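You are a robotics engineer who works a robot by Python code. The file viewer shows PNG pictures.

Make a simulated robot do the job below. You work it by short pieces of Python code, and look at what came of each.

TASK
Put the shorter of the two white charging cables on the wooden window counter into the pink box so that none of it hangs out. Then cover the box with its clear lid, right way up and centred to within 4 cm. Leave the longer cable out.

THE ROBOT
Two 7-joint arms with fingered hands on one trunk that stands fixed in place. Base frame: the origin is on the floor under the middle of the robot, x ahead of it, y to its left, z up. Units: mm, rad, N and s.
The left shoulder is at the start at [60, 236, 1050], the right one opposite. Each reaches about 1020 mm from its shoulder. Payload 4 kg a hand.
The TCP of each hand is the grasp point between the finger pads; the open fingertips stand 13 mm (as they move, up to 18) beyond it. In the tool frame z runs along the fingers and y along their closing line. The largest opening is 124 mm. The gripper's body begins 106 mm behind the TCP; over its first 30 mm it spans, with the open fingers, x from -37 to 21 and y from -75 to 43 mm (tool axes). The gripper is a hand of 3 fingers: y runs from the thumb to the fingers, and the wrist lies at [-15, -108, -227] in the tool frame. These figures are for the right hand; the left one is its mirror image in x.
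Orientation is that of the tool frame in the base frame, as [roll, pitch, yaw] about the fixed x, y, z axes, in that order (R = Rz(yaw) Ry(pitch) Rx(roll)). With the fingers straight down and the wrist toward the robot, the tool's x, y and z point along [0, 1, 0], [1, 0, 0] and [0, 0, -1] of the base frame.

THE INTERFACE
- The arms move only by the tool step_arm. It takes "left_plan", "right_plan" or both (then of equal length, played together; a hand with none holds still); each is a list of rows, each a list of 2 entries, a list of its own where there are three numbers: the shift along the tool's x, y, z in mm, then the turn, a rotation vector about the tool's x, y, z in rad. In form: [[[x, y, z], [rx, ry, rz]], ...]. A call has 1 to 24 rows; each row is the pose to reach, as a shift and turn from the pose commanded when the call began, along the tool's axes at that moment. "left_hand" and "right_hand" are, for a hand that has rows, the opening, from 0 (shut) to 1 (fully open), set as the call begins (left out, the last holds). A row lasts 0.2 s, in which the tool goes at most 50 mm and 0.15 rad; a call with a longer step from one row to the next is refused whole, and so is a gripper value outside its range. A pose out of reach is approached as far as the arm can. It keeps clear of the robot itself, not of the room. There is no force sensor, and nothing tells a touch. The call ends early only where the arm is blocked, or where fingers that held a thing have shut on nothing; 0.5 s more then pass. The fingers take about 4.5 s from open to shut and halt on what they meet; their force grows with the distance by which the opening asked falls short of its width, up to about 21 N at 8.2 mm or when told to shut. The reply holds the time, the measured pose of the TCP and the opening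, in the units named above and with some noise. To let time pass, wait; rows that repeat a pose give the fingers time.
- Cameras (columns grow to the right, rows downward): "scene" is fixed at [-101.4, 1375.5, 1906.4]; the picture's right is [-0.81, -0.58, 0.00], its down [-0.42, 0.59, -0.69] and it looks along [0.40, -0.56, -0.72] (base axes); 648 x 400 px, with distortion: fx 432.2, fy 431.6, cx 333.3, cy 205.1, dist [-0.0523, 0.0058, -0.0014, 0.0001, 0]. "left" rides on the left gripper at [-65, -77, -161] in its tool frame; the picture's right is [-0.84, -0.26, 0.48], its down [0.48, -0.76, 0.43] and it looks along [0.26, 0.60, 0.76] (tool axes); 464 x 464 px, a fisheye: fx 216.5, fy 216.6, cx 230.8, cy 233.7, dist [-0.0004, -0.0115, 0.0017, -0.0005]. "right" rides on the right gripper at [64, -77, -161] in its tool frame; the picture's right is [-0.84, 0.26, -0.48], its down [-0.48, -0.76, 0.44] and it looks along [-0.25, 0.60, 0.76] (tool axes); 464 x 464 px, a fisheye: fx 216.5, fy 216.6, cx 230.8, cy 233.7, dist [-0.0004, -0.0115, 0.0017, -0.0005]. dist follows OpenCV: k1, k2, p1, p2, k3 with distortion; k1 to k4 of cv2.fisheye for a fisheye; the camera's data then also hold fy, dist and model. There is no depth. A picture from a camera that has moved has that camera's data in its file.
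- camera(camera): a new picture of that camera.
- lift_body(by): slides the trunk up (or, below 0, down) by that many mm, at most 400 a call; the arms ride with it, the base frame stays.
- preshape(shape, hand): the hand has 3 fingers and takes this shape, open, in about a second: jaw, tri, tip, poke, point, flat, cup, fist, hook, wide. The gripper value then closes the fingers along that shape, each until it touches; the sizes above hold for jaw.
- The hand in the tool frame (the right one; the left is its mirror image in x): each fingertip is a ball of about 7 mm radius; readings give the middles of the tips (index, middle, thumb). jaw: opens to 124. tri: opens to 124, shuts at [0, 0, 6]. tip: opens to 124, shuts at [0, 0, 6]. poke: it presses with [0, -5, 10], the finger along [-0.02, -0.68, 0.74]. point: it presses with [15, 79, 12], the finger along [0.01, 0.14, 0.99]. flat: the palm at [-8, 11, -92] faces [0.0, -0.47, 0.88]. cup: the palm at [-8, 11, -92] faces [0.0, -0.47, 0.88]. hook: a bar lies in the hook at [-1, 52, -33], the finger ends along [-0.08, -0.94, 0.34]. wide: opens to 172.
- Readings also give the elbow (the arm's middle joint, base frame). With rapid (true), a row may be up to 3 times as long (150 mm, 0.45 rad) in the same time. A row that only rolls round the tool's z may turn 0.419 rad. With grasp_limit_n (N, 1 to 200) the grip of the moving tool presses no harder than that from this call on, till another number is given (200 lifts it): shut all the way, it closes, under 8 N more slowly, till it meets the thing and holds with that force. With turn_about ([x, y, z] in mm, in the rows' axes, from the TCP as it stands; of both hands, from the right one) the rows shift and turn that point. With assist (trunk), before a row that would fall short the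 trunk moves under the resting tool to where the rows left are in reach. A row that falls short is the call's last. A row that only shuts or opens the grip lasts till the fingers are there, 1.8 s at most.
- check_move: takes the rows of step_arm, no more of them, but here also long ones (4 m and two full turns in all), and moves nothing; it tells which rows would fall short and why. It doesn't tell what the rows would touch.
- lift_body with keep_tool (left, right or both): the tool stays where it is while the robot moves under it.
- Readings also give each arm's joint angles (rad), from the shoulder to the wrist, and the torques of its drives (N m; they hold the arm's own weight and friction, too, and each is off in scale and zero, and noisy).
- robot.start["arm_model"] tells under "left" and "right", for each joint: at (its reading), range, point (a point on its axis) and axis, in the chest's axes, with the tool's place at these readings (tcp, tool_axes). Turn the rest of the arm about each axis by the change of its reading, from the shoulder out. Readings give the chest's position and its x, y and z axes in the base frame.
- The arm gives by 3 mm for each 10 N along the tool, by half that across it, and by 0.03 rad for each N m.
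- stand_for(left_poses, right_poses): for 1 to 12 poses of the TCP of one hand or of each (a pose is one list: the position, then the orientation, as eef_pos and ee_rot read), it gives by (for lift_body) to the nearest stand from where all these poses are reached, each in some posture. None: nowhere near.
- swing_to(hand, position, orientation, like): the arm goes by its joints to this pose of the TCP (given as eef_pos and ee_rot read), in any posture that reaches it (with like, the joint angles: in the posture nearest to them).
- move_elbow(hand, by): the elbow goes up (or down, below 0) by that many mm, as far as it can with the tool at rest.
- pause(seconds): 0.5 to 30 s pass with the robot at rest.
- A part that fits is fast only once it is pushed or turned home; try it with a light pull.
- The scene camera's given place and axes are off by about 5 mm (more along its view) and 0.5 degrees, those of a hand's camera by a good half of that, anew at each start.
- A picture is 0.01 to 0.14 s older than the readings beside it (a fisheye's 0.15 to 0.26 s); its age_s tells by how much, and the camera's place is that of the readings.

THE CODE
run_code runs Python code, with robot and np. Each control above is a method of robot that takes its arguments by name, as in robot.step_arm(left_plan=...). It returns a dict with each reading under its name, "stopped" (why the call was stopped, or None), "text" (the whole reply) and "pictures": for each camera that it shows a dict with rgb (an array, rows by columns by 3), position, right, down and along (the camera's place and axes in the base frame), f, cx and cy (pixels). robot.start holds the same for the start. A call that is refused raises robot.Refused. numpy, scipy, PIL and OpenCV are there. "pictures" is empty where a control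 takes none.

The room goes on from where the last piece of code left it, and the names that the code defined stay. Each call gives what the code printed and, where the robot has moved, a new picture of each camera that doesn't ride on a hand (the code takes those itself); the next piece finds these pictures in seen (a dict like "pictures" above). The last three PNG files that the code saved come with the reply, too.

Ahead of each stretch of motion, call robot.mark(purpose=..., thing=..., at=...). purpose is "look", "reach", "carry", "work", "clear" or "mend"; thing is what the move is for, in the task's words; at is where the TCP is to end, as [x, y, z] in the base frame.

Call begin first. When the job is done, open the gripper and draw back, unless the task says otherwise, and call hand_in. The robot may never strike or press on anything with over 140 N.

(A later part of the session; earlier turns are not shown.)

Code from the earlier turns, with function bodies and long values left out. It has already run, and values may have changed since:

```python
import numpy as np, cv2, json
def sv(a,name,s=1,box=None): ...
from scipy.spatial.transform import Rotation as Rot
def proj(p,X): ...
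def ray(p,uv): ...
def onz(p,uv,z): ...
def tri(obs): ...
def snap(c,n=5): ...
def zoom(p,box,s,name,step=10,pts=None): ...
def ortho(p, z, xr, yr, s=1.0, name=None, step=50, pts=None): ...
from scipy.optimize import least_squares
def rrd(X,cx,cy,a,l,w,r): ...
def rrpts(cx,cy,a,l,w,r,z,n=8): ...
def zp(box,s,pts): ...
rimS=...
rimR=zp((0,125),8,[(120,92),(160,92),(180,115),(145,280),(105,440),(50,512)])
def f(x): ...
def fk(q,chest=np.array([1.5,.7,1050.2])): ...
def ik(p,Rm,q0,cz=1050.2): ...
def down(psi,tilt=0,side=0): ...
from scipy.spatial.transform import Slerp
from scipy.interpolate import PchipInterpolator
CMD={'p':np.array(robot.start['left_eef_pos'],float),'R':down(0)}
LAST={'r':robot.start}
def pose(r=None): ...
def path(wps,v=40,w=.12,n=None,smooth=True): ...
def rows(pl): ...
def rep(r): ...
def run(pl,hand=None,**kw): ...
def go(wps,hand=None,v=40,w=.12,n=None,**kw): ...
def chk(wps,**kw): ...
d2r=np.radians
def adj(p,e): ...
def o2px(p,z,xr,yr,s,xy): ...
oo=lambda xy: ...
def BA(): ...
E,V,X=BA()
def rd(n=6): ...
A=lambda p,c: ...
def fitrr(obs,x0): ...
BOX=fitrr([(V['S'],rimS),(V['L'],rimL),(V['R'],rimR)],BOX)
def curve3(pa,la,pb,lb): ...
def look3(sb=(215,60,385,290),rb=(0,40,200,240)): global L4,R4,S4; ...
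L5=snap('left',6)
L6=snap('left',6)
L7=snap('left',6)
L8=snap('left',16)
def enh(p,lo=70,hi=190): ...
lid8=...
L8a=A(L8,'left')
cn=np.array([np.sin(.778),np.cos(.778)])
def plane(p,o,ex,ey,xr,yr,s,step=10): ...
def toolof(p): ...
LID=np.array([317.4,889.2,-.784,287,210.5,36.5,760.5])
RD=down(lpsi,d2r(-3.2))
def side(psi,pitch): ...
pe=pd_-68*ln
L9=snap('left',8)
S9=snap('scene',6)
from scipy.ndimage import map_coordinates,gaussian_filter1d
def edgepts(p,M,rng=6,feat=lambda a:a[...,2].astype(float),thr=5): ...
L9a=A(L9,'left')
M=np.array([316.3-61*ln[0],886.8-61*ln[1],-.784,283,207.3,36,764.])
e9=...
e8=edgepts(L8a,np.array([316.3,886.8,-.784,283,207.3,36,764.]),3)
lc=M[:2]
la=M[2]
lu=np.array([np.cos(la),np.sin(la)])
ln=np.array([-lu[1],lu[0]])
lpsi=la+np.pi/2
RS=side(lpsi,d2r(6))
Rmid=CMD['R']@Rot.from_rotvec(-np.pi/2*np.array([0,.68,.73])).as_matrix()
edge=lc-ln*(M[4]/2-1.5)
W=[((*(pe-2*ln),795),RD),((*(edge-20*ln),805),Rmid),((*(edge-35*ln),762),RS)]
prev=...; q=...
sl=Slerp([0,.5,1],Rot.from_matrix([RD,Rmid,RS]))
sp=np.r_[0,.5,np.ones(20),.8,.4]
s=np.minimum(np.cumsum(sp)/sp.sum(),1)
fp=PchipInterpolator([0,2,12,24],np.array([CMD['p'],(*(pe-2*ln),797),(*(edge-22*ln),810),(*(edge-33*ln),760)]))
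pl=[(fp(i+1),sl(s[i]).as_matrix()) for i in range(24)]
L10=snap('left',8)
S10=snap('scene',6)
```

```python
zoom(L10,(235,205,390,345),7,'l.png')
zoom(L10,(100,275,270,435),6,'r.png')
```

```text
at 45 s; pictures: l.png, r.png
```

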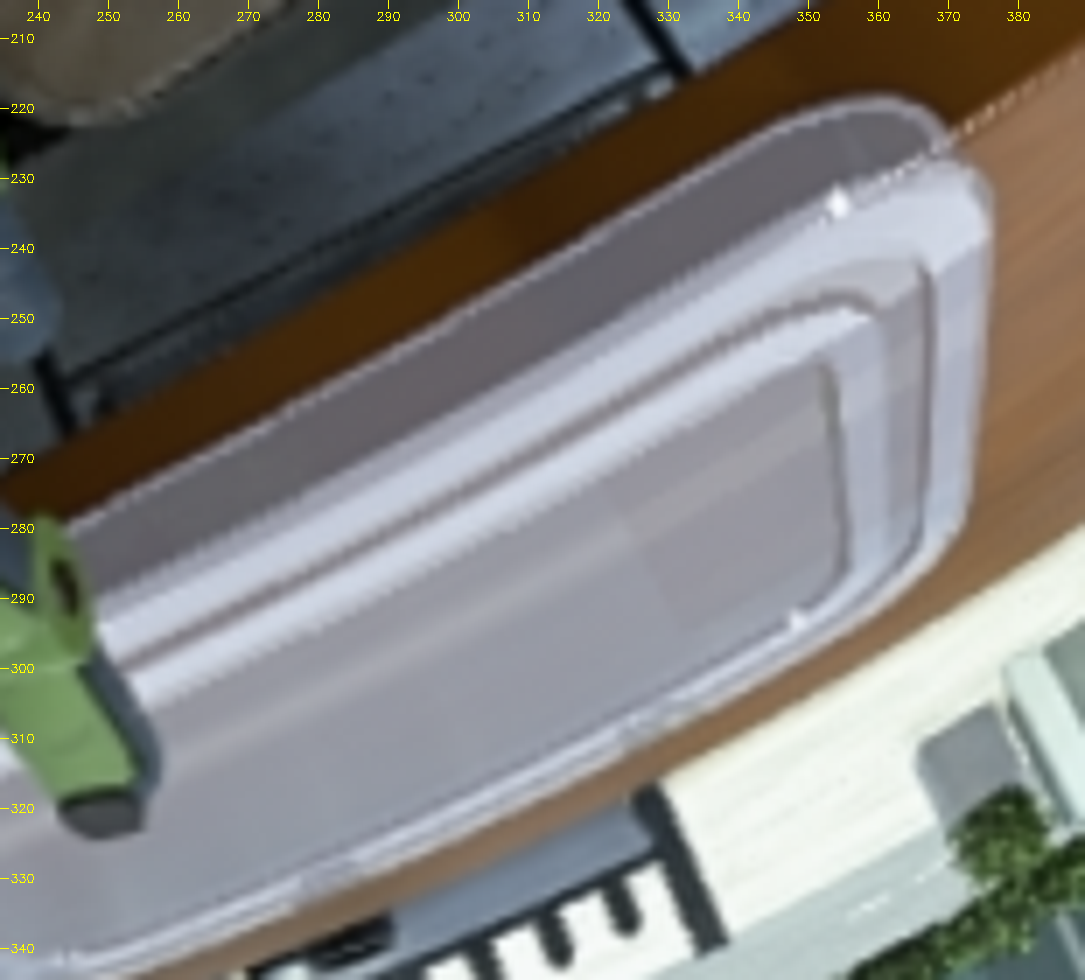

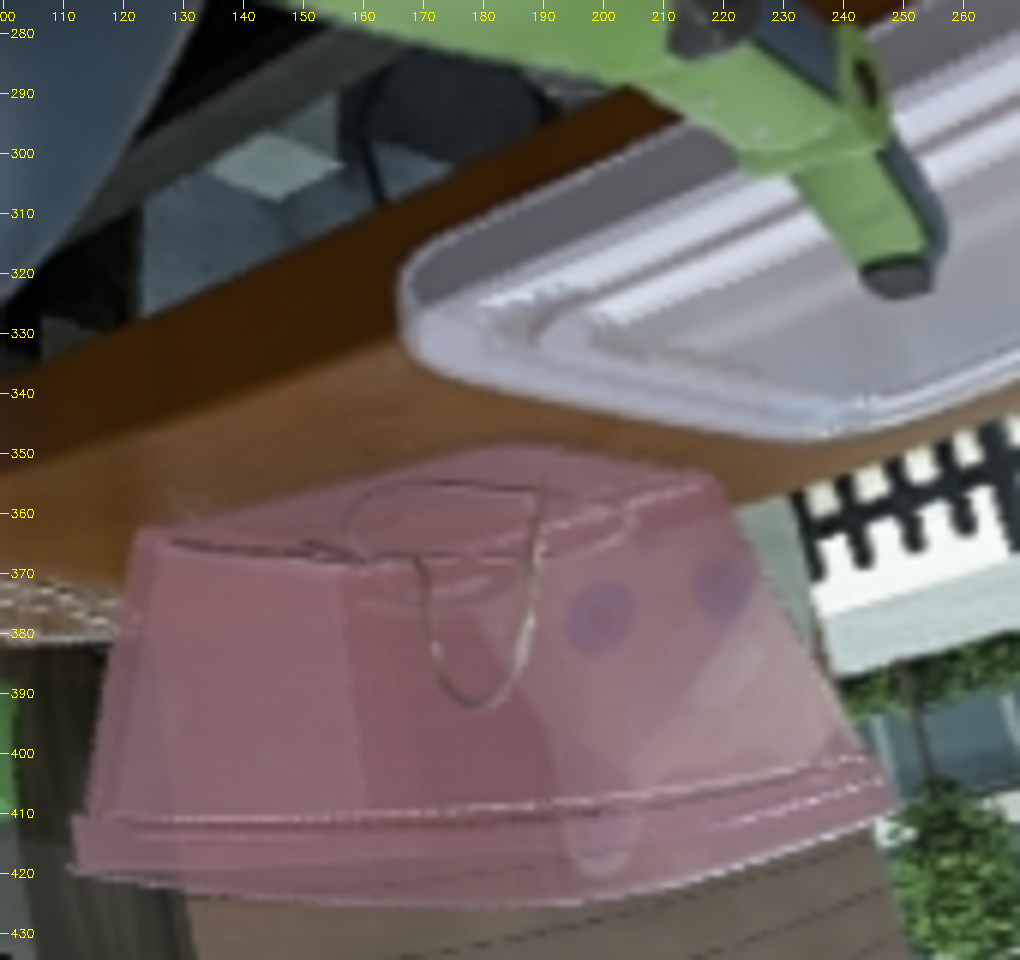

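```python
top10=zp((235,205),7,[(110,620),(400,470),(700,300),(800,240),(900,200),(990,250),(982,390),(968,510),(930,570),(850,625),(600,775),(300,910),(110,978)])+zp((100,275),6,[(450,372),(600,408),(750,435),(820,440),(900,428),(560,275),(700,195)])
bot10=zp((235,205),7,[(70,523),(300,407),(550,265),(780,122),(870,93),(930,115)])+zp((100,275),6,[(680,120),(520,195),(425,245),(400,275)])
in10=zp((235,205),7,[(160,700),(450,562),(760,385),(832,372),(845,480),(850,565),(800,615),(550,772),(300,880)])
in9=zp((120,120),3,[(305,252),(450,170),(520,137),(570,160),(650,270),(735,390),(752,440),(725,500),(600,567),(400,652),(220,708),(170,714),(135,690),(118,580)])
in8=zp((200,125),8,[(120,565),(400,390),(620,255),(680,241),(735,265),(900,470)])+zp((270,180),8,[(485,222),(527,320),(510,400),(450,465),(170,620)])+zp((145,265),9,[(250,160),(268,300),(340,382),(480,335),(640,255)])
rim7=zp((170,160),4,[(262,258),(450,162),(620,77),(695,57),(765,82),(850,200),(1000,425),(1020,500),(1000,585),(940,638),(800,705),(600,785),(400,840),(200,877),(130,858),(98,808),(85,650)])
rim6=zp((70,60),3,[(230,318),(400,208),(600,98),(710,68),(790,95),(950,250),(1100,455),(1152,600),(1130,720),(1050,800),(850,890),(600,955),(350,977),(130,960),(60,920)])
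rim5=zp((220,245),6,[(380,205),(560,150),(700,103),(770,92),(835,122),(865,195),(965,570),(962,650),(900,715),(700,772),(450,820),(200,835),(120,822),(82,770),(75,620)])
VV={'8':L8,'9':L9,'10':L10,'7':L7,'6':L6,'5':L5}
def unp(x):
    e=x[:6]*[2.5,2.5,3,.005,.005,.005]
    Vs={k:adj(p,e+x[6+6*i:12+6*i]*np.array([.7,.7,.7,.002,.002,.002])) for i,(k,p) in enumerate(VV.items())}
    return e,Vs,x[42:]
def f(x):
    e,Vs,y=unp(x);o=[x[:42]]
    c1,c2=y[0:3],y[3:6];l,w,r,zt,zb,li,wi,ri,gs=y[6:15];B=y[15:22]
    g=lambda k,pts,c,l,w,r,z,s:rrd(np.array([onz(Vs[k],uv,z) for uv in pts]),*c,l,w,r)/s
    o+=[g('8',lid8,c1,l,w,r,zt,1),g('9',e9[::3],c2,l+gs,w+gs,r,zt,1.5),g('10',top10,c2,l,w,r,zt,3),g('10',bot10,c2,l+gs,w+gs,r,zb,1.5),
        g('8',in8,c1,li,wi,ri,zt,1),g('9',in9,c2,li,wi,ri,zt,1),g('10',in10,c2,li,wi,ri,zt,2.5),[(gs-2)/1]]
    for k,pts in [('7',rim7),('6',rim6),('5',rim5)]:o.append(g(k,pts,B[:3],*B[3:],1))
    return np.concatenate(o)
x0=np.r_[np.zeros(42),316,887,-.788,278,847,-.788,283,209,38,762,747,215,140,15,2,BOX]
r=least_squares(f,x0,loss='soft_l1');eL,Vs,y=unp(r.x)
sd=np.sqrt(np.diag(np.linalg.inv(r.jac.T@r.jac)))[42:]
print(r.cost,eL.round(4));print(y.round(3));print(sd.round(2))
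```

```text
54.15069727141178 [-0.3676 11.3307 -0.7099 -0.0029 -0.0003  0.0114]
[302.059 873.053  -0.793 266.424 837.869  -0.793 262.792 193.925  33.714 774.369 757.962 203.332 134.862  19.325   1.857 541.226 680.764  -0.829 273.581
 199.694  32.818 892.618]
[5.15 5.33 0.01 4.   4.01 0.01 7.7  5.74 1.86 4.71 4.97 6.03 4.1  1.74 0.75 3.3  2.22 0.01 1.71 1.3  1.35 2.88]
at 45 s; pictures: none, as the robot has not moved
```

```python
def onzv(p,uv,z):
    uv=np.array(uv,float)
    if p['model']!='fisheye': return np.array([onz(p,q,z) for q in uv])
    a=(uv[:,0]-p['cx'])/p['f'];b=(uv[:,1]-p['cy'])/p['fy'];td=np.hypot(a,b);k=p['dist'];th=td
    for i in range(10): th=td/(1+k[0]*th**2+k[1]*th**4+k[2]*th**6+k[3]*th**8)
    d=np.c_[a/td*np.sin(th),b/td*np.sin(th),np.cos(th)]@np.array([p['right'],p['down'],p['along']])
    return p['position']+d*((z-p['position'][2])/d[:,2])[:,None]
def pxres(p,pts,c,l,w,r,z):
    pts=np.array(pts);h=lambda q:rrd(onzv(p,q,z),*c,l,w,r);d=h(pts)
    return d/np.hypot((h(pts+[.1,0])-d)*10,(h(pts+[0,.1])-d)*10)
def f(x,pr=False):
    e,Vs,y=unp(x);o=[]
    c1,c2=y[0:3],y[3:6];l,w,r,zt,zb,li,wi,ri,gs=y[6:15];B=y[15:22];zi=y[22]
    g=lambda k,pts,c,l,w,r,z,s:pxres(Vs[k],pts,c,l,w,r,z)/s
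    o+=[g('8',lid8,c1,l,w,r,zt,1),g('9',e9[::3],c2,l+gs,w+gs,r,zt,1.5),g('10',top10,c2,l,w,r,zt,1.5),g('10',bot10,c2,l+gs,w+gs,r,zb,1),
        g('8',in8,c1,li,wi,ri,zi,1),g('9',in9,c2,li,wi,ri,zi,1.2),g('10',in10,c2,li,wi,ri,zi,1),np.array([(gs-2)/1,(zi-zt)/1])]
    for k,pts in [('7',rim7),('6',rim6),('5',rim5)]:o.append(g(k,pts,B[:3],*B[3:],1))
    if pr:
        for k in o:print(k.round(1))
    o=np.concatenate(o);o=np.sign(o)*np.sqrt(2*(np.sqrt(1+o*o)-1))
    return np.r_[x[:42],o]
r=least_squares(f,np.r_[x0,762]);eL,Vs,y=unp(r.x)
sd=np.sqrt(np.diag(np.linalg.inv(r.jac.T@r.jac)))[42:]
print(r.cost,eL.round(4));print(y.round(3));print(sd.round(2));f(r.x,True);print(r.x[6:42].reshape(6,6).round(1))
```

```text
29.639655150901937 [-0.0389  2.7645 -0.1085 -0.0062  0.0005  0.0071]
[314.162 885.452  -0.788 275.465 846.657  -0.786 281.476 207.674  36.694 763.859 747.156 217.491 144.664  20.528   2.399 548.575 683.105  -0.824 275.156
 200.888  32.855 894.292 764.123]
[3.45 3.55 0.01 2.71 2.68 0.01 5.16 4.04 1.83 3.22 3.36 4.03 2.97 1.86 0.78 2.27 1.99 0.01 2.05 1.63 1.34 2.8  3.23]
[-0.2 -0.2  0.5  0.4  0.1  0.2  0.1  1.8  1.5 -0.7 -0.4 -0.3 -0.1  0.2 -1.1 -0.3 -0.3  0.1  0.4  0.9  0.8 -0.4 -0.8 -0. ]
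[ 0.  -0.1  0.   0.1  0.3  0.3 -0.4 -0.5 -0.2 -0.6 -0.7 -0.2  0.2  0.2  0.5  0.4  0.7  0.4  0.2  0.8 -0.7  0.7 -0.3]
[-0.   0.3  0.4  0.4 -0.1 -1.  -0.3  0.1 -0.3 -0.9  0.3  0.2 -0.3 -1.  -0.6 -0.5 -0.   0.6 -1.1  1. ]
[-0.1 -0.6 -0.2  0.9  1.1 -0.2  0.2  0.1 -0.9 -1.1]
[-1.7 -1.6 -0.8 -0.  -0.1  0.2  0.9 -0.1 -0.2  0.3  0.6 -0.1  0.1  0.8  0.5 -0.4]
[ 1.8  0.4  0.1 -0.6 -1.3  0.2  0.2  0.7  0.3 -0.2 -0.6 -0.9  1.6  0.2]
[-0.7 -1.2 -0.3  0.  -0.4 -0.1 -2.   1.   0.3]
[0.4 0.3]
[ 0.1  0.4  0.4 -0.3  0.2 -1.1  1.  -0.3  0.3  0.6 -0.4 -0.2 -0.4  0.1  0.1  0.2 -0.5]
[-0.2 -1.5 -0.2  0.4  1.7  0.2 -0.3 -1.   0.4 -0.1 -0.2 -0.1  0.3  0.3  1.2]
[ 0.1  0.2  0.3 -0.4 -0.1 -0.2  0.   0.4 -0.4 -0.2  0.6 -0.4 -0.3 -0.2  0. ]
[[ 0.1  0.1  0.2  0.1  0.  -0.1]
 [ 0.  -0.1  0.5 -0.2 -0.2 -0.1]
 [-0.1  0.3 -0.7 -0.3  0.1  0.6]
 [ 0.1  0.4 -0.1 -0.3  0.1  0.1]
 [-0.1 -0.5  0.1  0.3  0.  -0.1]
 [-0.1  0.2 -0.1 -0.2 -0.   0.1]]
at 45 s; pictures: none, as the robot has not moved
```

```python
E['left']=eL; BOX=y[15:22].copy(); LIDD=y.copy()
pg=edge+13*ln
go([((*pg,760),RS)],v=14)
go([((*pg,760),RS)],hand=0,n=5)
L11=snap('left',6);S11=snap('scene',6)
sv(L11['rgb'],'l.png',2)
zoom(S11,(275,235,435,385),6,'s.png')
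```

```text
t 47.0 stop None pos [213.1 782.4 761.9] cmd [213.8 782.4 760. ] roterr [0.001 0.001 0.004] w 46.3 tips [[-7.6, 30.4, 4.9], [8.9, 29.9, 5.2], [0.0, -31.1, 6.5]] 
 q [1.815, 0.578, 0.312, 2.217, 2.429, 0.696, -0.164] tau [-1.13, -23.24, 1.79, -3.5, -0.03, 0.73, -0.16] chest [-0.1, 1.6, 1049.9] elbow [13.9, 571.2, 1261.2]
t 49.9 stop None pos [212.9 782.4 761.7] cmd [213.8 782.4 760. ] roterr [-0.     0.001  0.003] w 5.8 tips [[-5.3, 5.9, 3.9], [7.5, 5.1, 4.0], [0.8, -10.6, 8.4]] 
 q [1.815, 0.578, 0.312, 2.217, 2.429, 0.693, -0.162] tau [-1.22, -23.46, 1.5, -3.13, -0.04, 1.02, -0.19] chest [-0.1, 1.6, 1049.9] elbow [13.9, 571.2, 1261.2]
at 50 s; pictures: scene, l.png, s.png
```

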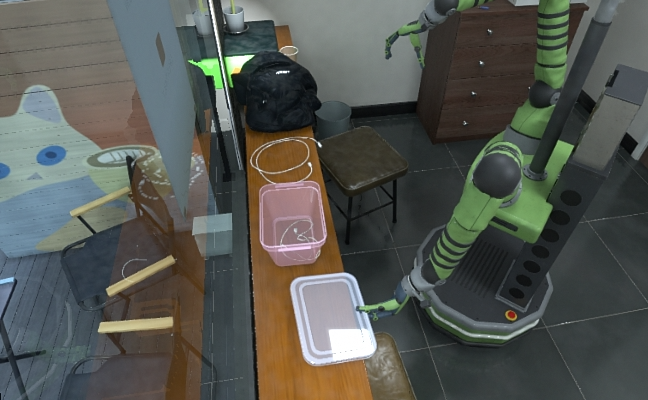

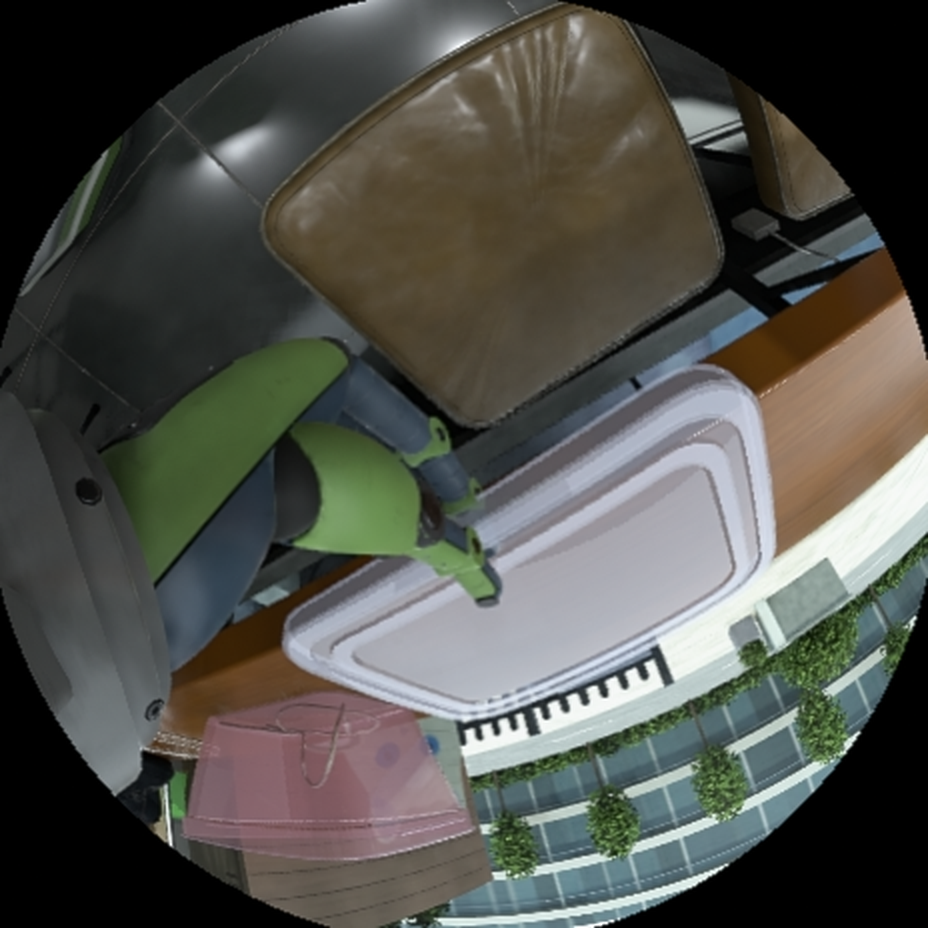

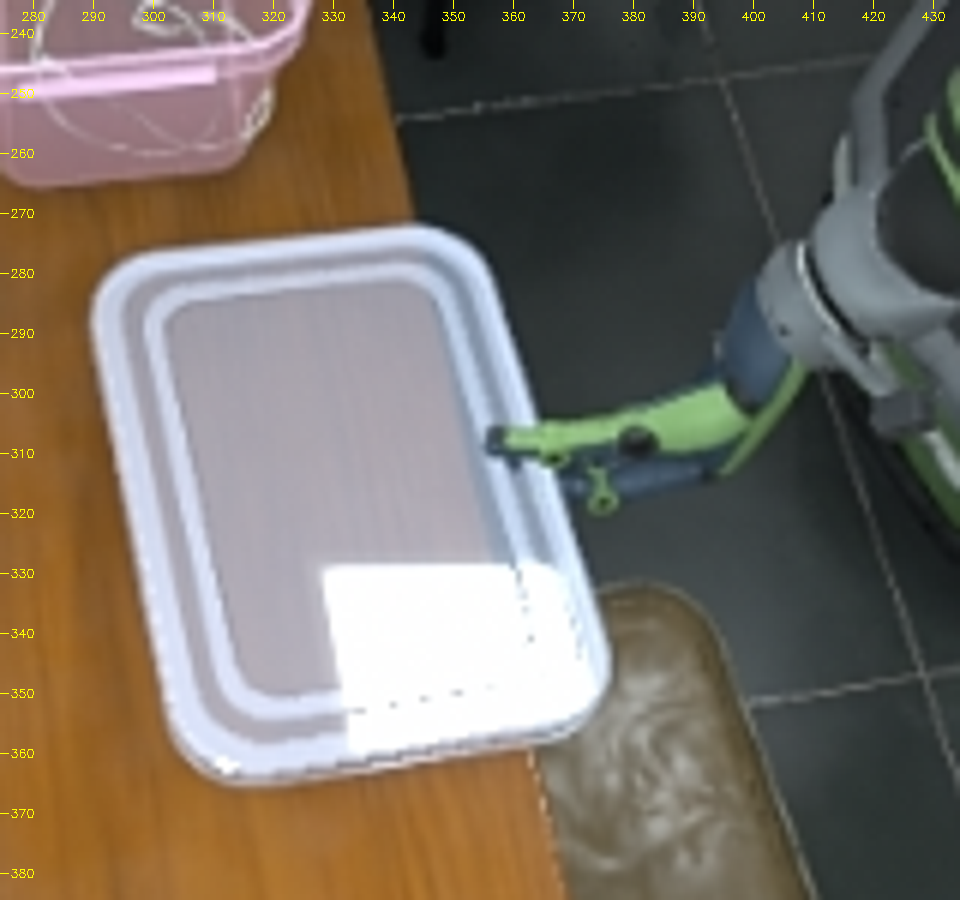

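```python
bc=BOX[:2];ba=BOX[2];bu=np.array([np.cos(ba),np.sin(ba)]);bn=np.array([-bu[1],bu[0]])
robot.mark(purpose='carry',thing='clear lid',at=[*(bc-115*bn).round().tolist(),905])
go([((*pg,800),RS),((*(pg+15*lu+10*ln),945),side(lpsi,d2r(9)))],v=20)
L11=snap('left',8);S11=snap('scene',6)
sv(L11['rgb'],'r.png',2)
zoom(L11,(130,170,400,375),4,'l.png',20)
zoom(S11,(275,200,435,370),6,'s.png')
```

```text
t 52.8 stop None pos [231.2 778.6 948.4] cmd [231.4 778.8 945. ] roterr [ 0.002 -0.001 -0.003] w 5.5 tips [[-6.6, 5.7, 4.2], [7.5, 5.1, 4.0], [0.8, -10.6, 8.4]] 
 q [1.916, 0.037, 0.45, 2.295, 1.918, 0.45, 0.62] tau [-1.29, -17.52, 0.03, -7.63, 0.18, 0.72, -0.2] chest [0.0, 1.3, 1050.1] elbow [62.4, 422.1, 1407.4]
at 53 s; pictures: scene, r.png, l.png, s.png
```

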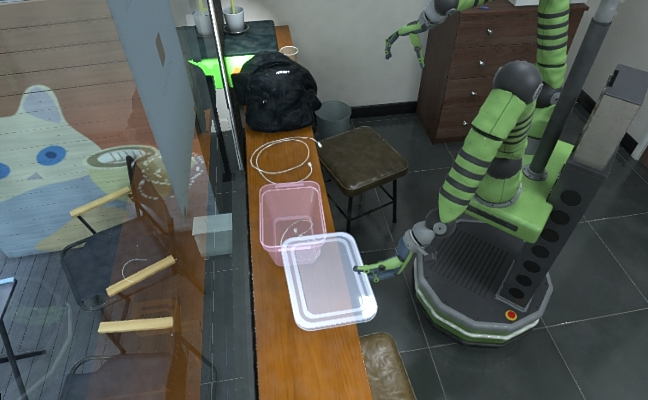

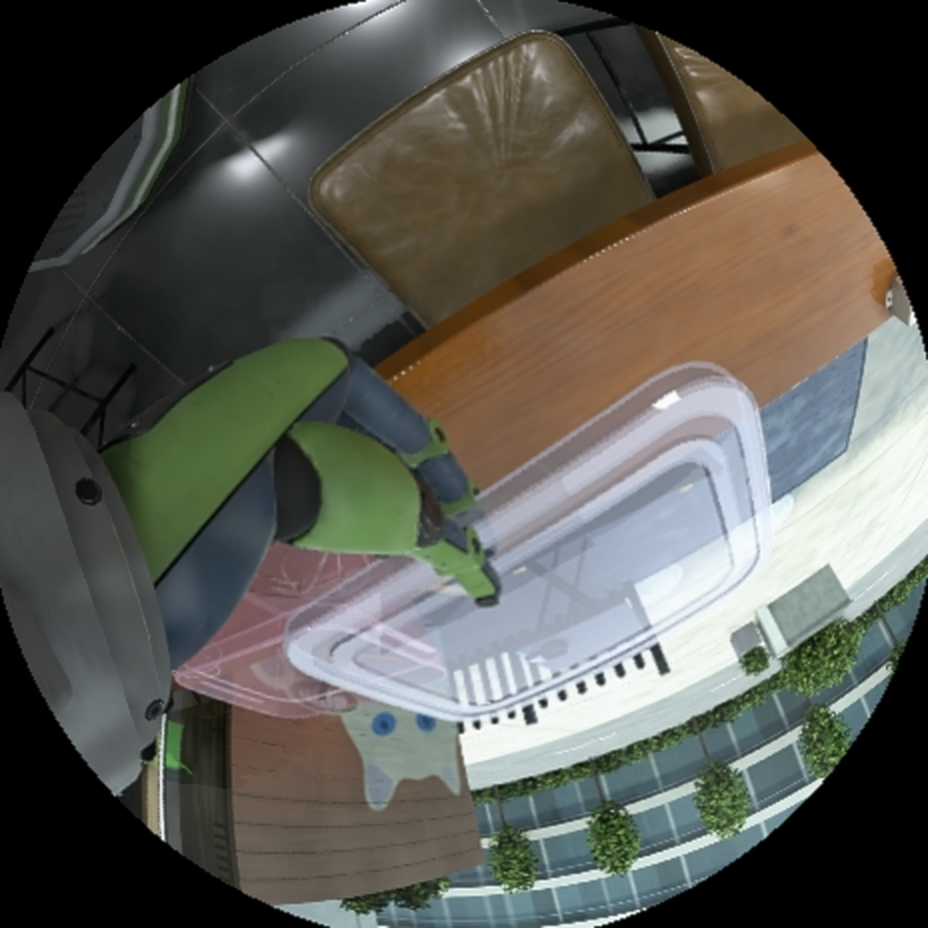

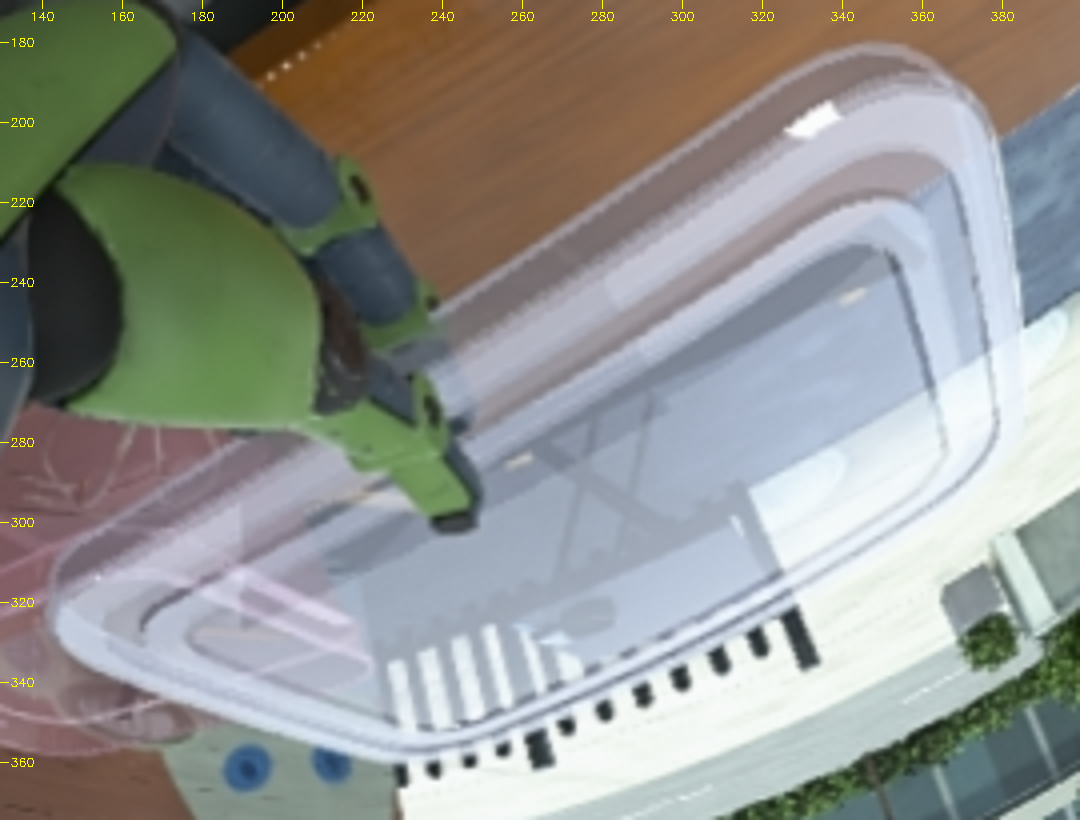

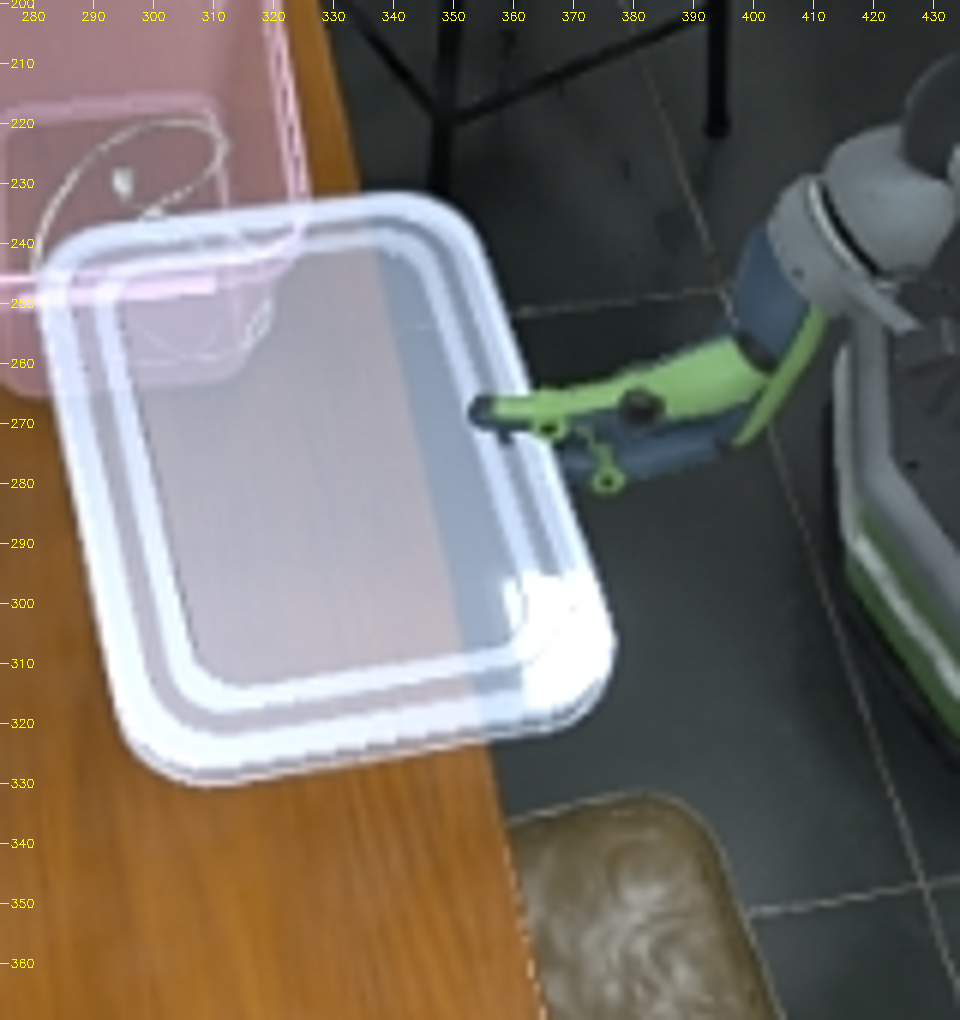

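```python
def inframe(p,o,Rm):
    q=dict(p);q['position']=Rm.T@(p['position']-o)
    for k in ['right','down','along']:q[k]=Rm.T@p[k]
    return q
l_,w_,r_,zt,zb,li,wi,ri,gs=LIDD[6:15]
SH={'top':(l_,w_,r_,0),'bot':(l_+gs,w_+gs,r_,zb-zt),'in':(li,wi,ri,0)}
def fitlid(obs,x0):
    def f(x):
        Rm=Rot.from_euler('xyz',x[3:6]).as_matrix()
        return np.concatenate([pxres(inframe(p,x[:3]+(x[6:9]*4 if p['model']!='fisheye' else 0),Rm),pts,(0,0,0),*SH[k]) for p,k,pts in obs]+[x[6:9]])
    r=least_squares(f,np.r_[x0,0,0,0],loss='soft_l1');print(r.x[:3].round(1),np.degrees(r.x[3:6]).round(2),(r.x[6:]*4).round(1),'rms',r.fun.std().round(2));return r.x[:3],Rot.from_euler('xyz',r.x[3:6]).as_matrix()
La=A(L11,'left');Sa=A(S11,'scene');z=lambda pts:zp((130,170),4,pts);zs=lambda pts:zp((275,200),6,pts)
obs=[(La,'bot',z([(450,302),(600,197),(780,72),(860,43),(925,55),(250,437),(150,497),(75,545),(52,585)])),
(La,'top',z([(1005,180),(1020,320),(1018,430),(975,490),(800,606),(600,700),(480,748),(410,759),(330,748),(200,710),(90,665)])),
(La,'in',z([(500,465),(650,365),(800,268),(865,243),(895,260),(925,340),(945,440),(915,487),(780,574),(600,668),(480,717),(420,726),(350,713),(230,672),(188,642),(215,615)])),
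(Sa,'top',zs([(38,280),(60,240),(110,221),(260,205),(400,192),(455,210),(487,260),(560,480),(614,640),(600,700),(550,727),(400,750),(220,779),(150,760),(115,705),(75,490)])),
(Sa,'in',zs([(118,320),(150,480),(185,645),(205,679),(240,687),(400,662),(490,648),(440,330),(415,268),(380,252),(495,500)]))]
lo_,lR=fitlid(obs,[295,843,955,.05,0,-.75])
hp,hR=toolof(L11)
LT=(hR.T@(lo_-hp),hR.T@lR)
print('lid in tool',LT[0].round(1));print('tips in lid frame',[(lR.T@(hp+hR@np.array(t)-lo_)).round(1) for t in LAST['r']['left_fingertips']])
def tool_for(c,roll=0,pitch=0,yaw=None):
    Rl=Rot.from_euler('xyz',[roll,pitch,ba if yaw is None else yaw]).as_matrix();Rt=Rot.from_matrix(Rl@LT[1].T).as_matrix();return np.array(c)-Rt@LT[0],Rt
W=[tool_for((*(bc-25*bn-120*bu),948),d2r(2)),tool_for((*(bc-25*bn),935),d2r(2))]
print(W[-1][0]);chk(W,v=24)
```

```text
[289.5 846.  956.7] [  4.82  -2.25 -40.87] [-5.   3.4  1.8] rms 0.78
lid in tool [ -5. -23.  87.]
tips in lid frame [array([ -8.1, -86.9,  -8.1]), array([  6. , -88. ,  -7.9]), array([  0.3, -79.5,   6.5])]
[463.16512772 606.12547764 930.12927773]
every row is in reach
left fingertips at the last pose, as now bent (base frame): [[460.0, 613.0, 925.0], [470.0, 601.0, 926.0], [471.0, 611.0, 941.0]]
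at 53 s; pictures: scene
```

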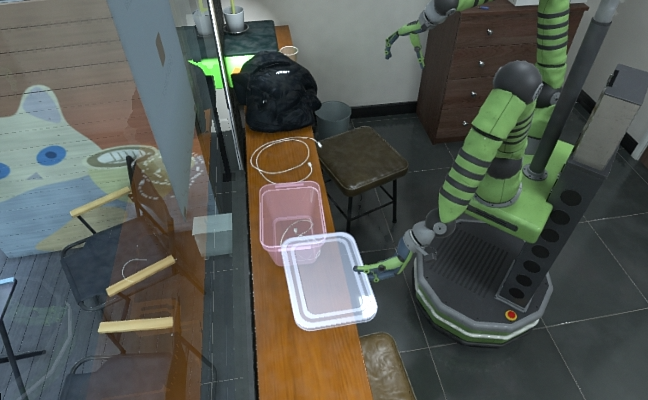

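```python
W=[tool_for((*(bc-25*bn-130*bu),948),d2r(3)),tool_for((*(bc-25*bn-12*bu),938),d2r(3)),tool_for((*(bc-25*bn),919),d2r(3))]
go(W,v=22)
L12=snap('left',8);S12=snap('scene',8);R12=snap('right',8)
def lidpts(o,Rm,k): return rrpts(0,0,0,*SH[k])@Rm.T+o
hp,hR=toolof(L12);lo_,lR=hp+hR@LT[0],hR@LT[1]
print('lid rel box',((lo_[:2]-bc)@bu).round(1),((lo_[:2]-bc)@bn).round(1),lo_[2].round(1),np.degrees(Rot.from_matrix(lR).as_euler('xyz')-[0,0,ba]).round(2))
zoom(A(L12,'left'),(130,170,400,375),4,'l.png',20)
zoom(A(L12,'left'),(130,170,400,375),4,'r.png',20,pts=np.r_[rrpts(*BOX),lidpts(lo_,lR,'bot')])
zoom(S12,(245,160,365,275),8,'s.png')
```

```text
t 60.6 stop None pos [462.6 605.  914.5] cmd [463.2 606.2 912.6] roterr [-0.002 -0.002  0.004] w 5.1 tips [[-7.6, 7.1, 4.1], [8.6, 4.6, 4.7], [0.0, -9.8, 9.1]] 
 q [-0.55, 0.817, -1.539, 2.431, 2.374, 0.656, 0.997] tau [-6.51, -12.38, -5.54, -5.86, 0.35, 0.25, -0.1] chest [1.1, 0.6, 1048.3] elbow [326.8, 217.0, 1346.8]
lid rel box -2.6 -26.7 921.9 [3.02 0.29 0.18]
at 61 s; pictures: scene, l.png, r.png, s.png
```

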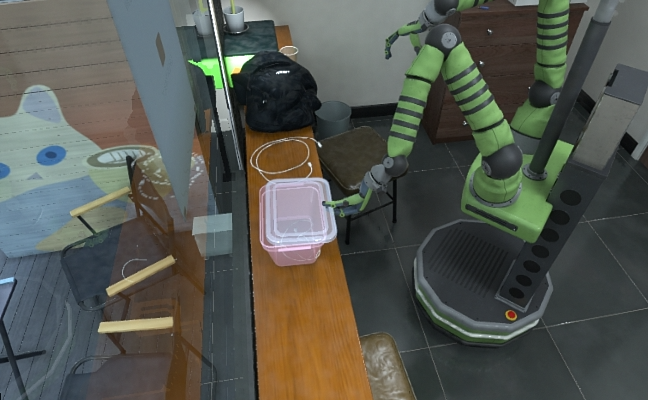

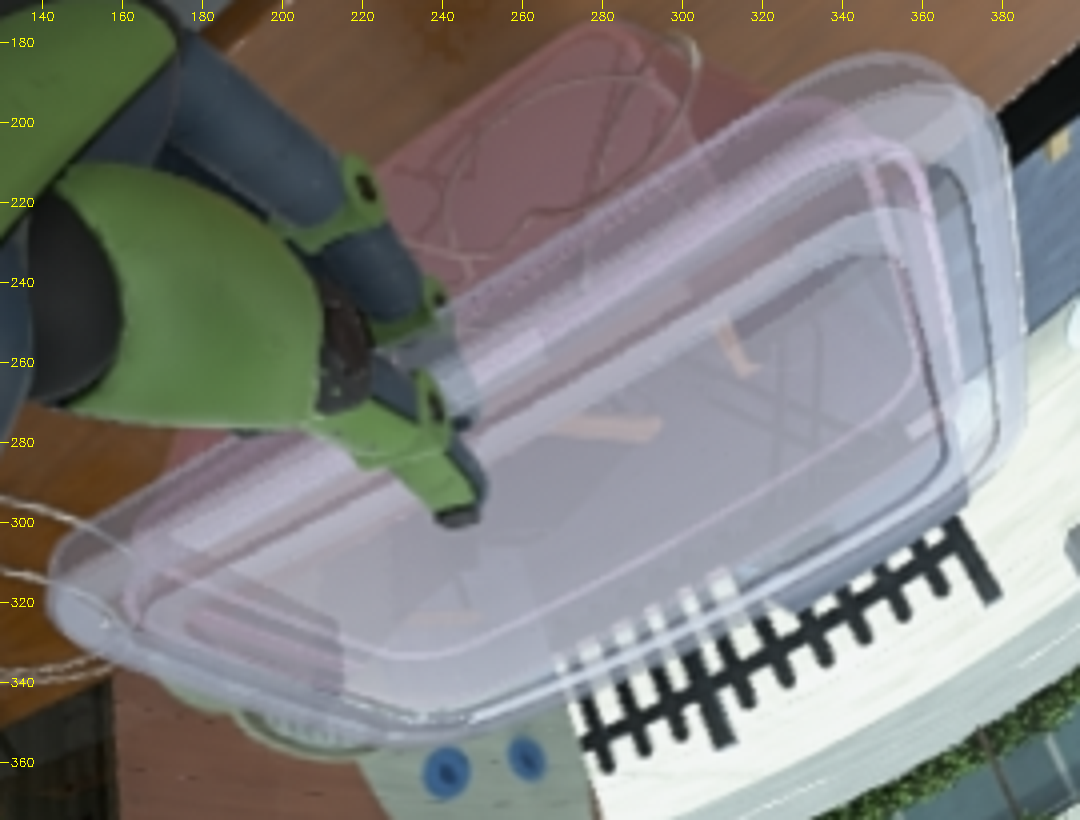

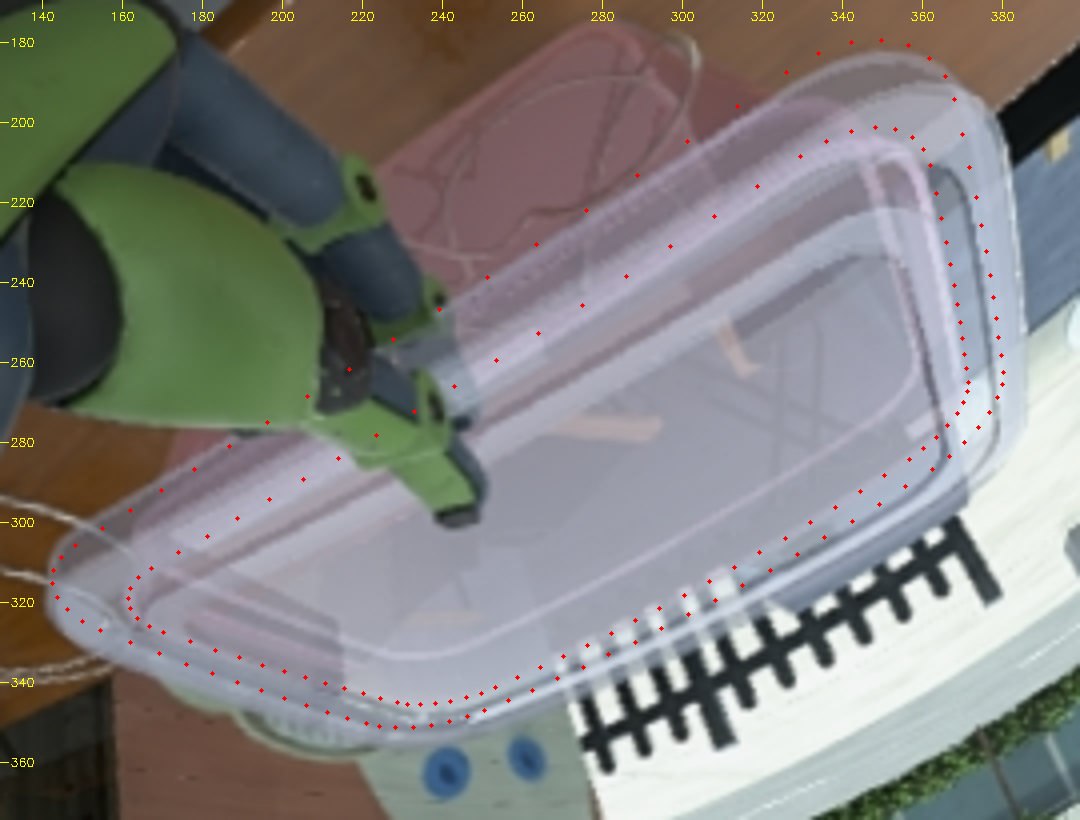

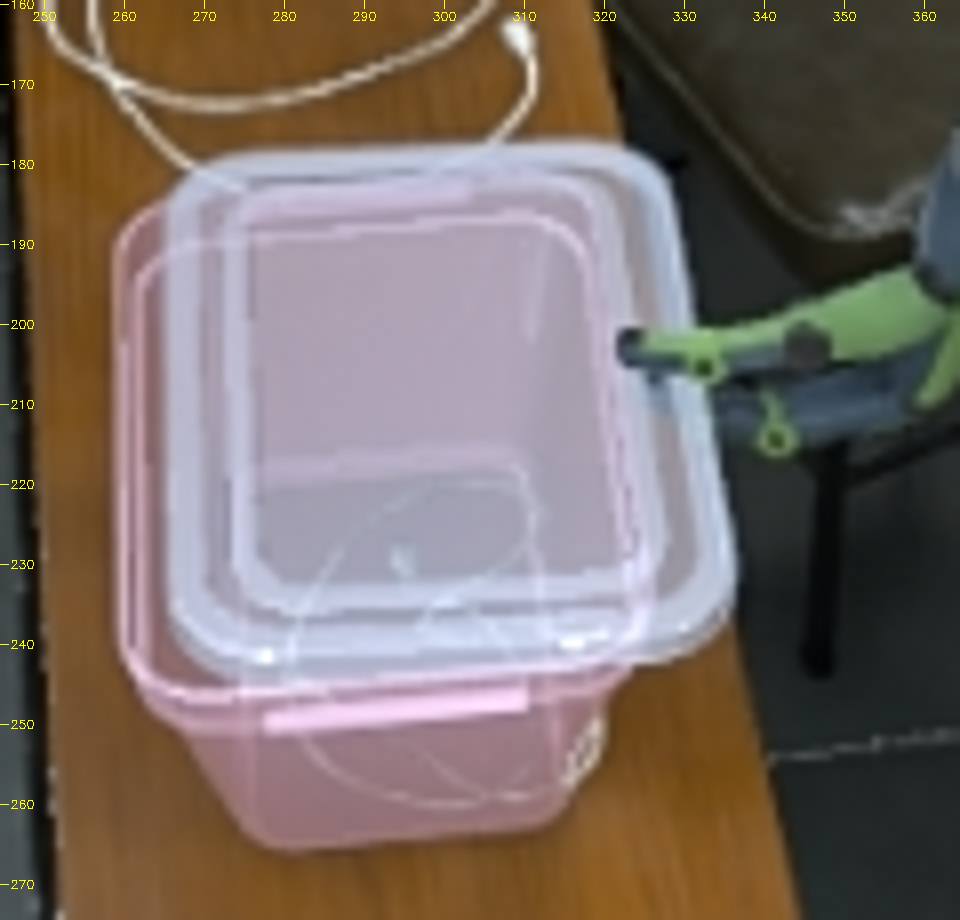

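```python
La=A(L12,'left');Sa=A(S12,'scene');zs=lambda pts:zp((245,160),8,pts)
obs=[(La,'bot',z([(455,300),(600,203),(790,85),(880,52),(935,63),(230,450),(150,497),(75,540),(50,580)])),
(La,'top',z([(1008,190),(1023,320),(1022,430),(980,487),(800,602),(600,693),(480,738),(410,747),(330,736),(200,700),(90,652)])),
(La,'in',z([(500,462),(650,372),(800,278),(870,255),(902,272),(928,350),(946,440),(915,486),(780,570),(600,660),(480,708),(420,716),(350,702)])),
(Sa,'top',zs([(163,230),(185,175),(240,152),(420,146),(600,143),(660,165),(685,220),(712,400),(737,560),(715,625),(650,650),(450,660),(260,668),(195,650),(167,595),(165,400)]))]
lo_,lR=fitlid(obs,[*lo_,.05,0,ba])
SH['rim']=(*BOX[3:6],0)
rim12=z([(540,345),(700,240),(800,172),(870,146),(905,158),(928,220),(950,350),(955,395),(915,432),(380,445),(250,520),(160,580),(130,608),(150,632)])
def fb(x):
    return np.r_[pxres(La,rim12,(*(bc+x[0]*bu+x[1]*bn),ba+x[2]),*BOX[3:6],BOX[6]+x[3]),x[0]/4,x[1]/4,x[2]/.01,x[3]/2]
r=least_squares(fb,np.zeros(4),loss='soft_l1');print('box shift',r.x.round(3),r.fun.round(1));dB=r.x
print('lid rel box',((lo_[:2]-bc)@bu).round(1),((lo_[:2]-bc)@bn).round(1),lo_[2].round(1),np.degrees(Rot.from_matrix(lR).as_euler('xyz')-[0,0,ba]).round(2))
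# the same from the scene camera alone
rb=least_squares(lambda x:pxres(Sa,rimS,x,*BOX[3:]),BOX[:3]).x
eul=Rot.from_matrix(lR).as_euler('xyz')
rl=least_squares(lambda x:pxres(inframe(Sa,np.array([x[0],x[1],lo_[2]]),Rot.from_euler('xyz',[eul[0],eul[1],x[2]]).as_matrix()),obs[3][2],(0,0,0),*SH['top']),[*lo_[:2],ba]).x
print('scene: lid rel box',(rl[:2]-rb[:2])@bu,(rl[:2]-rb[:2])@bn,np.degrees(rl[2]-rb[2]))
print('tips rel box',[((hp+hR@np.array(t))[:2]-bc)@bn for t in LAST['r']['left_fingertips']])
zoom(R12,(0,110,70,230),8,'r.png')
```

```text
[528.1 667.3 920.5] [  2.27   1.64 -47.16] [-7.1  5.   0.6] rms 0.81
box shift [ 4.417  4.491 -0.    -0.845] [-0.2 -0.3 -0.4  0.5  0.4  0.3 -0.6 -1.1 -5.9 -0.3  0.2 -1.7  0.1  0.2  1.1  1.1 -0.  -0.4]
lid rel box -2.3 -25.7 920.5 [2.27 1.64 0.06]
scene: lid rel box -12.848752333421846 -27.197863427355454 -0.7366954055513468
tips rel box [np.float64(-113.32762010946591), np.float64(-113.3567106160931), np.float64(-105.80867471054356)]
at 61 s; pictures: r.png
```

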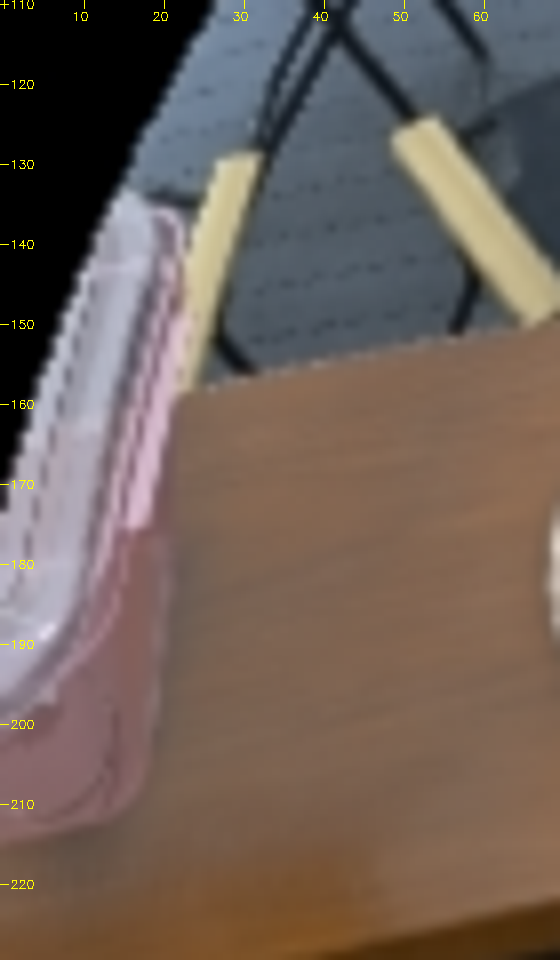

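```python
led7=zp((170,160),4,[(285,300),(450,213),(620,135),(695,114),(760,142),(850,272),(960,465),(978,530),(955,600),(230,855),(170,838),(135,760),(122,600)])
led6=zp((70,60),3,[(330,325),(480,238),(640,155),(715,140),(780,170),(920,340),(1040,520),(1077,630),(1055,730),(980,795),(800,870),(600,915),(350,940),(200,940),(135,910),(112,820)])
led5=zp((220,245),6,[(430,235),(600,182),(720,143),(775,137),(825,170),(870,295),(930,550),(938,620),(890,695),(700,752),(450,797),(200,815),(145,800),(125,750),(118,600),(118,380),(150,315)])
r=least_squares(lambda x:np.concatenate([pxres(Vs[k],p,BOX[:3],*x) for k,p in [('7',led7),('6',led6),('5',led5)]]),[260,185,28,872],loss='soft_l1');LED=r.x;print('ledge',LED.round(1),r.fun.std())
led12=z([(872,185),(900,280),(918,355),(900,402),(800,475),(650,565),(500,638),(420,657),(350,648)])
ledS=zp((248,172),10,[(145,250),(165,205),(220,185),(420,168),(620,150),(680,172),(705,220),(735,450),(148,450),(148,650),(230,785),(690,745)])
Ra=A(R12,'right');botR=zp((0,110),8,[(150,265),(131,335),(107,450),(83,590),(55,672),(8,712)])
rim12=[q for i,q in enumerate(rim12) if i!=8]
def fj(x,pr=False):
    Rm=Rot.from_euler('xyz',x[3:6]).as_matrix();sg=np.array([3,3,3,.005,.005,.005])
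    Lc,Sc,Rc=adj(La,x[6:12]*sg),adj(Sa,x[12:18]*sg),adj(Ra,x[18:24]*sg);k=1+.012*x[24]
    sh=lambda n:np.array(SH[n])*k
    o=[pxres(inframe(Lc if p is La else Sc,x[:3],Rm),pts,(0,0,0),*sh(n))/(1 if p is La else .5) for p,n,pts in obs]
    o+=[pxres(inframe(Rc,x[:3],Rm),botR,(0,0,0),*sh('bot'))/.7]
    o+=[pxres(c,p,BOX[:3],*m)/s for c,p,m,s in [(Lc,rim12,BOX[3:],1),(Lc,led12,LED,1),(Sc,rimS,BOX[3:],.5),(Sc,ledS,LED,.5),(Rc,rimR,BOX[3:],.7)]]
    if pr:
        for q in o:print(q.round(1))
    o=np.concatenate(o);return np.r_[np.sign(o)*np.sqrt(2*(np.sqrt(1+o*o)-1)),x[6:]]
r=least_squares(fj,np.r_[lo_,eul,np.zeros(19)]);x=r.x;fj(x,True)
print('lid rel box',((x[:2]-bc)@bu).round(1),((x[:2]-bc)@bn).round(1),(x[2]-BOX[6]).round(1),np.degrees(x[3:6]-[0,0,ba]).round(2),x[6:].round(1))
print(np.sqrt(np.diag(np.linalg.inv(r.jac.T@r.jac)))[:6]);XJ=x
```

```text
ledge [263.6 192.6  30.2 870.9] 1.106149906835607
[ 1.1  1.8  0.1 -1.  -0.4 -0.7 -0.3  0.3  2.3]
[-0.3  0.3  0.5  1.5  2.2  0.7 -0.1 -0.9 -0.1  0.5 -1.2]
[-0.6  0.  -0.1 -2.1 -1.5 -0.1 -0.5 -0.8 -0.2 -0.3 -1.  -1.   0.7]
[ 0.6  0.2  0.2 -0.4 -1.1  0.6  2.3  1.7  1.3  1.4  1.   0.5 -0.2  0.8  0.8  0.7]
[-0.6 -1.1 -0.6 -0.1 -0.5 -2. ]
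[ 0.1  0.1  0.1  1.1  0.8  0.1 -0.8 -1.3 -0.1  0.2 -1.7 -0.8 -0.6]
[ 0.9  0.8  0.3  0.1  0.4  1.   0.3 -1.   0.8]
[ 0.1  0.5  0.2 -0.2 -0.3  0.2 -0.3 -0.9 -0.5 -0.3 -1.3 -0.7 -0.7 -0.9 -0.3 -0.2 -0.1]
[-1.4 -0.2 -0.5 -0.2  0.3 -0.5 -0.4 -1.  -1.5 -1.  -0.4 -0.3]
[-0.6 -0.1  0.7  1.9  1.1  0.5]
lid rel box -8.1 -26.0 24.2 [ 2.22  1.02 -0.3 ] [ 0.8 -1.5 -1.1  0.2 -0.5 -0.7 -0.   0.2 -0.2  0.  -0.2 -0.4  0.4  0.1  0.3  0.1  0.3  0.2  0.7]
[0.72659171 0.63475122 0.59165106 0.00573678 0.00461225 0.0063442 ]
at 61 s; pictures: none, as the robot has not moved
```

```python
lo_,lR=XJ[:3],Rot.from_euler('xyz',XJ[3:6]).as_matrix()
LT=(CMD['R'].T@(lo_-CMD['p']),CMD['R'].T@lR)
W=[tool_for((*(bc-25*bn-.3*bu),BOX[6]+22),d2r(2.2)),tool_for((*(bc-24.5*bn-.3*bu),BOX[6]+17.5),d2r(2.2))]
go(W,n=5)
robot.mark(purpose='clear',thing='clear lid',at=(CMD['p']-np.r_[32*bn,0]).round().tolist())
go([(CMD['p'].copy(),None)],hand=.38,n=5)
L13=snap('left',8);S13=snap('scene',8);R13=snap('right',8)
zoom(L13,(130,160,400,375),4,'l.png',20)
zoom(S13,(245,160,365,275),8,'s.png')
zoom(R13,(0,110,70,230),8,'r.png')
```

```text
t 62.0 stop None pos [470.1 600.5 908.4] cmd [470.  601.1 906. ] roterr [-0.     0.003  0.005] w 5.1 tips [[-7.6, 7.1, 4.1], [8.6, 4.6, 4.7], [0.0, -9.8, 9.1]] 
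 q [-0.541, 0.826, -1.513, 2.426, 2.395, 0.667, 1.005] tau [-6.12, -11.04, -5.4, -5.66, 0.54, 0.39, -0.16] chest [1.0, 0.6, 1048.2] elbow [329.4, 219.1, 1342.5]
t 64.2 stop None pos [470.2 600.4 908.4] cmd [470.  601.1 906. ] roterr [0.002 0.003 0.005] w 47.9 tips [[-7.3, 31.0, 4.7], [9.4, 31.1, 3.8], [0.2, -32.3, 7.7]] 
 q [-0.541, 0.827, -1.511, 2.428, 2.398, 0.67, 1.004] tau [-5.82, -11.68, -5.31, -5.17, 0.34, 0.27, -0.16] chest [1.0, 0.6, 1048.2] elbow [331.7, 216.7, 1341.6]
at 64 s; pictures: scene, l.png, s.png, r.png
```

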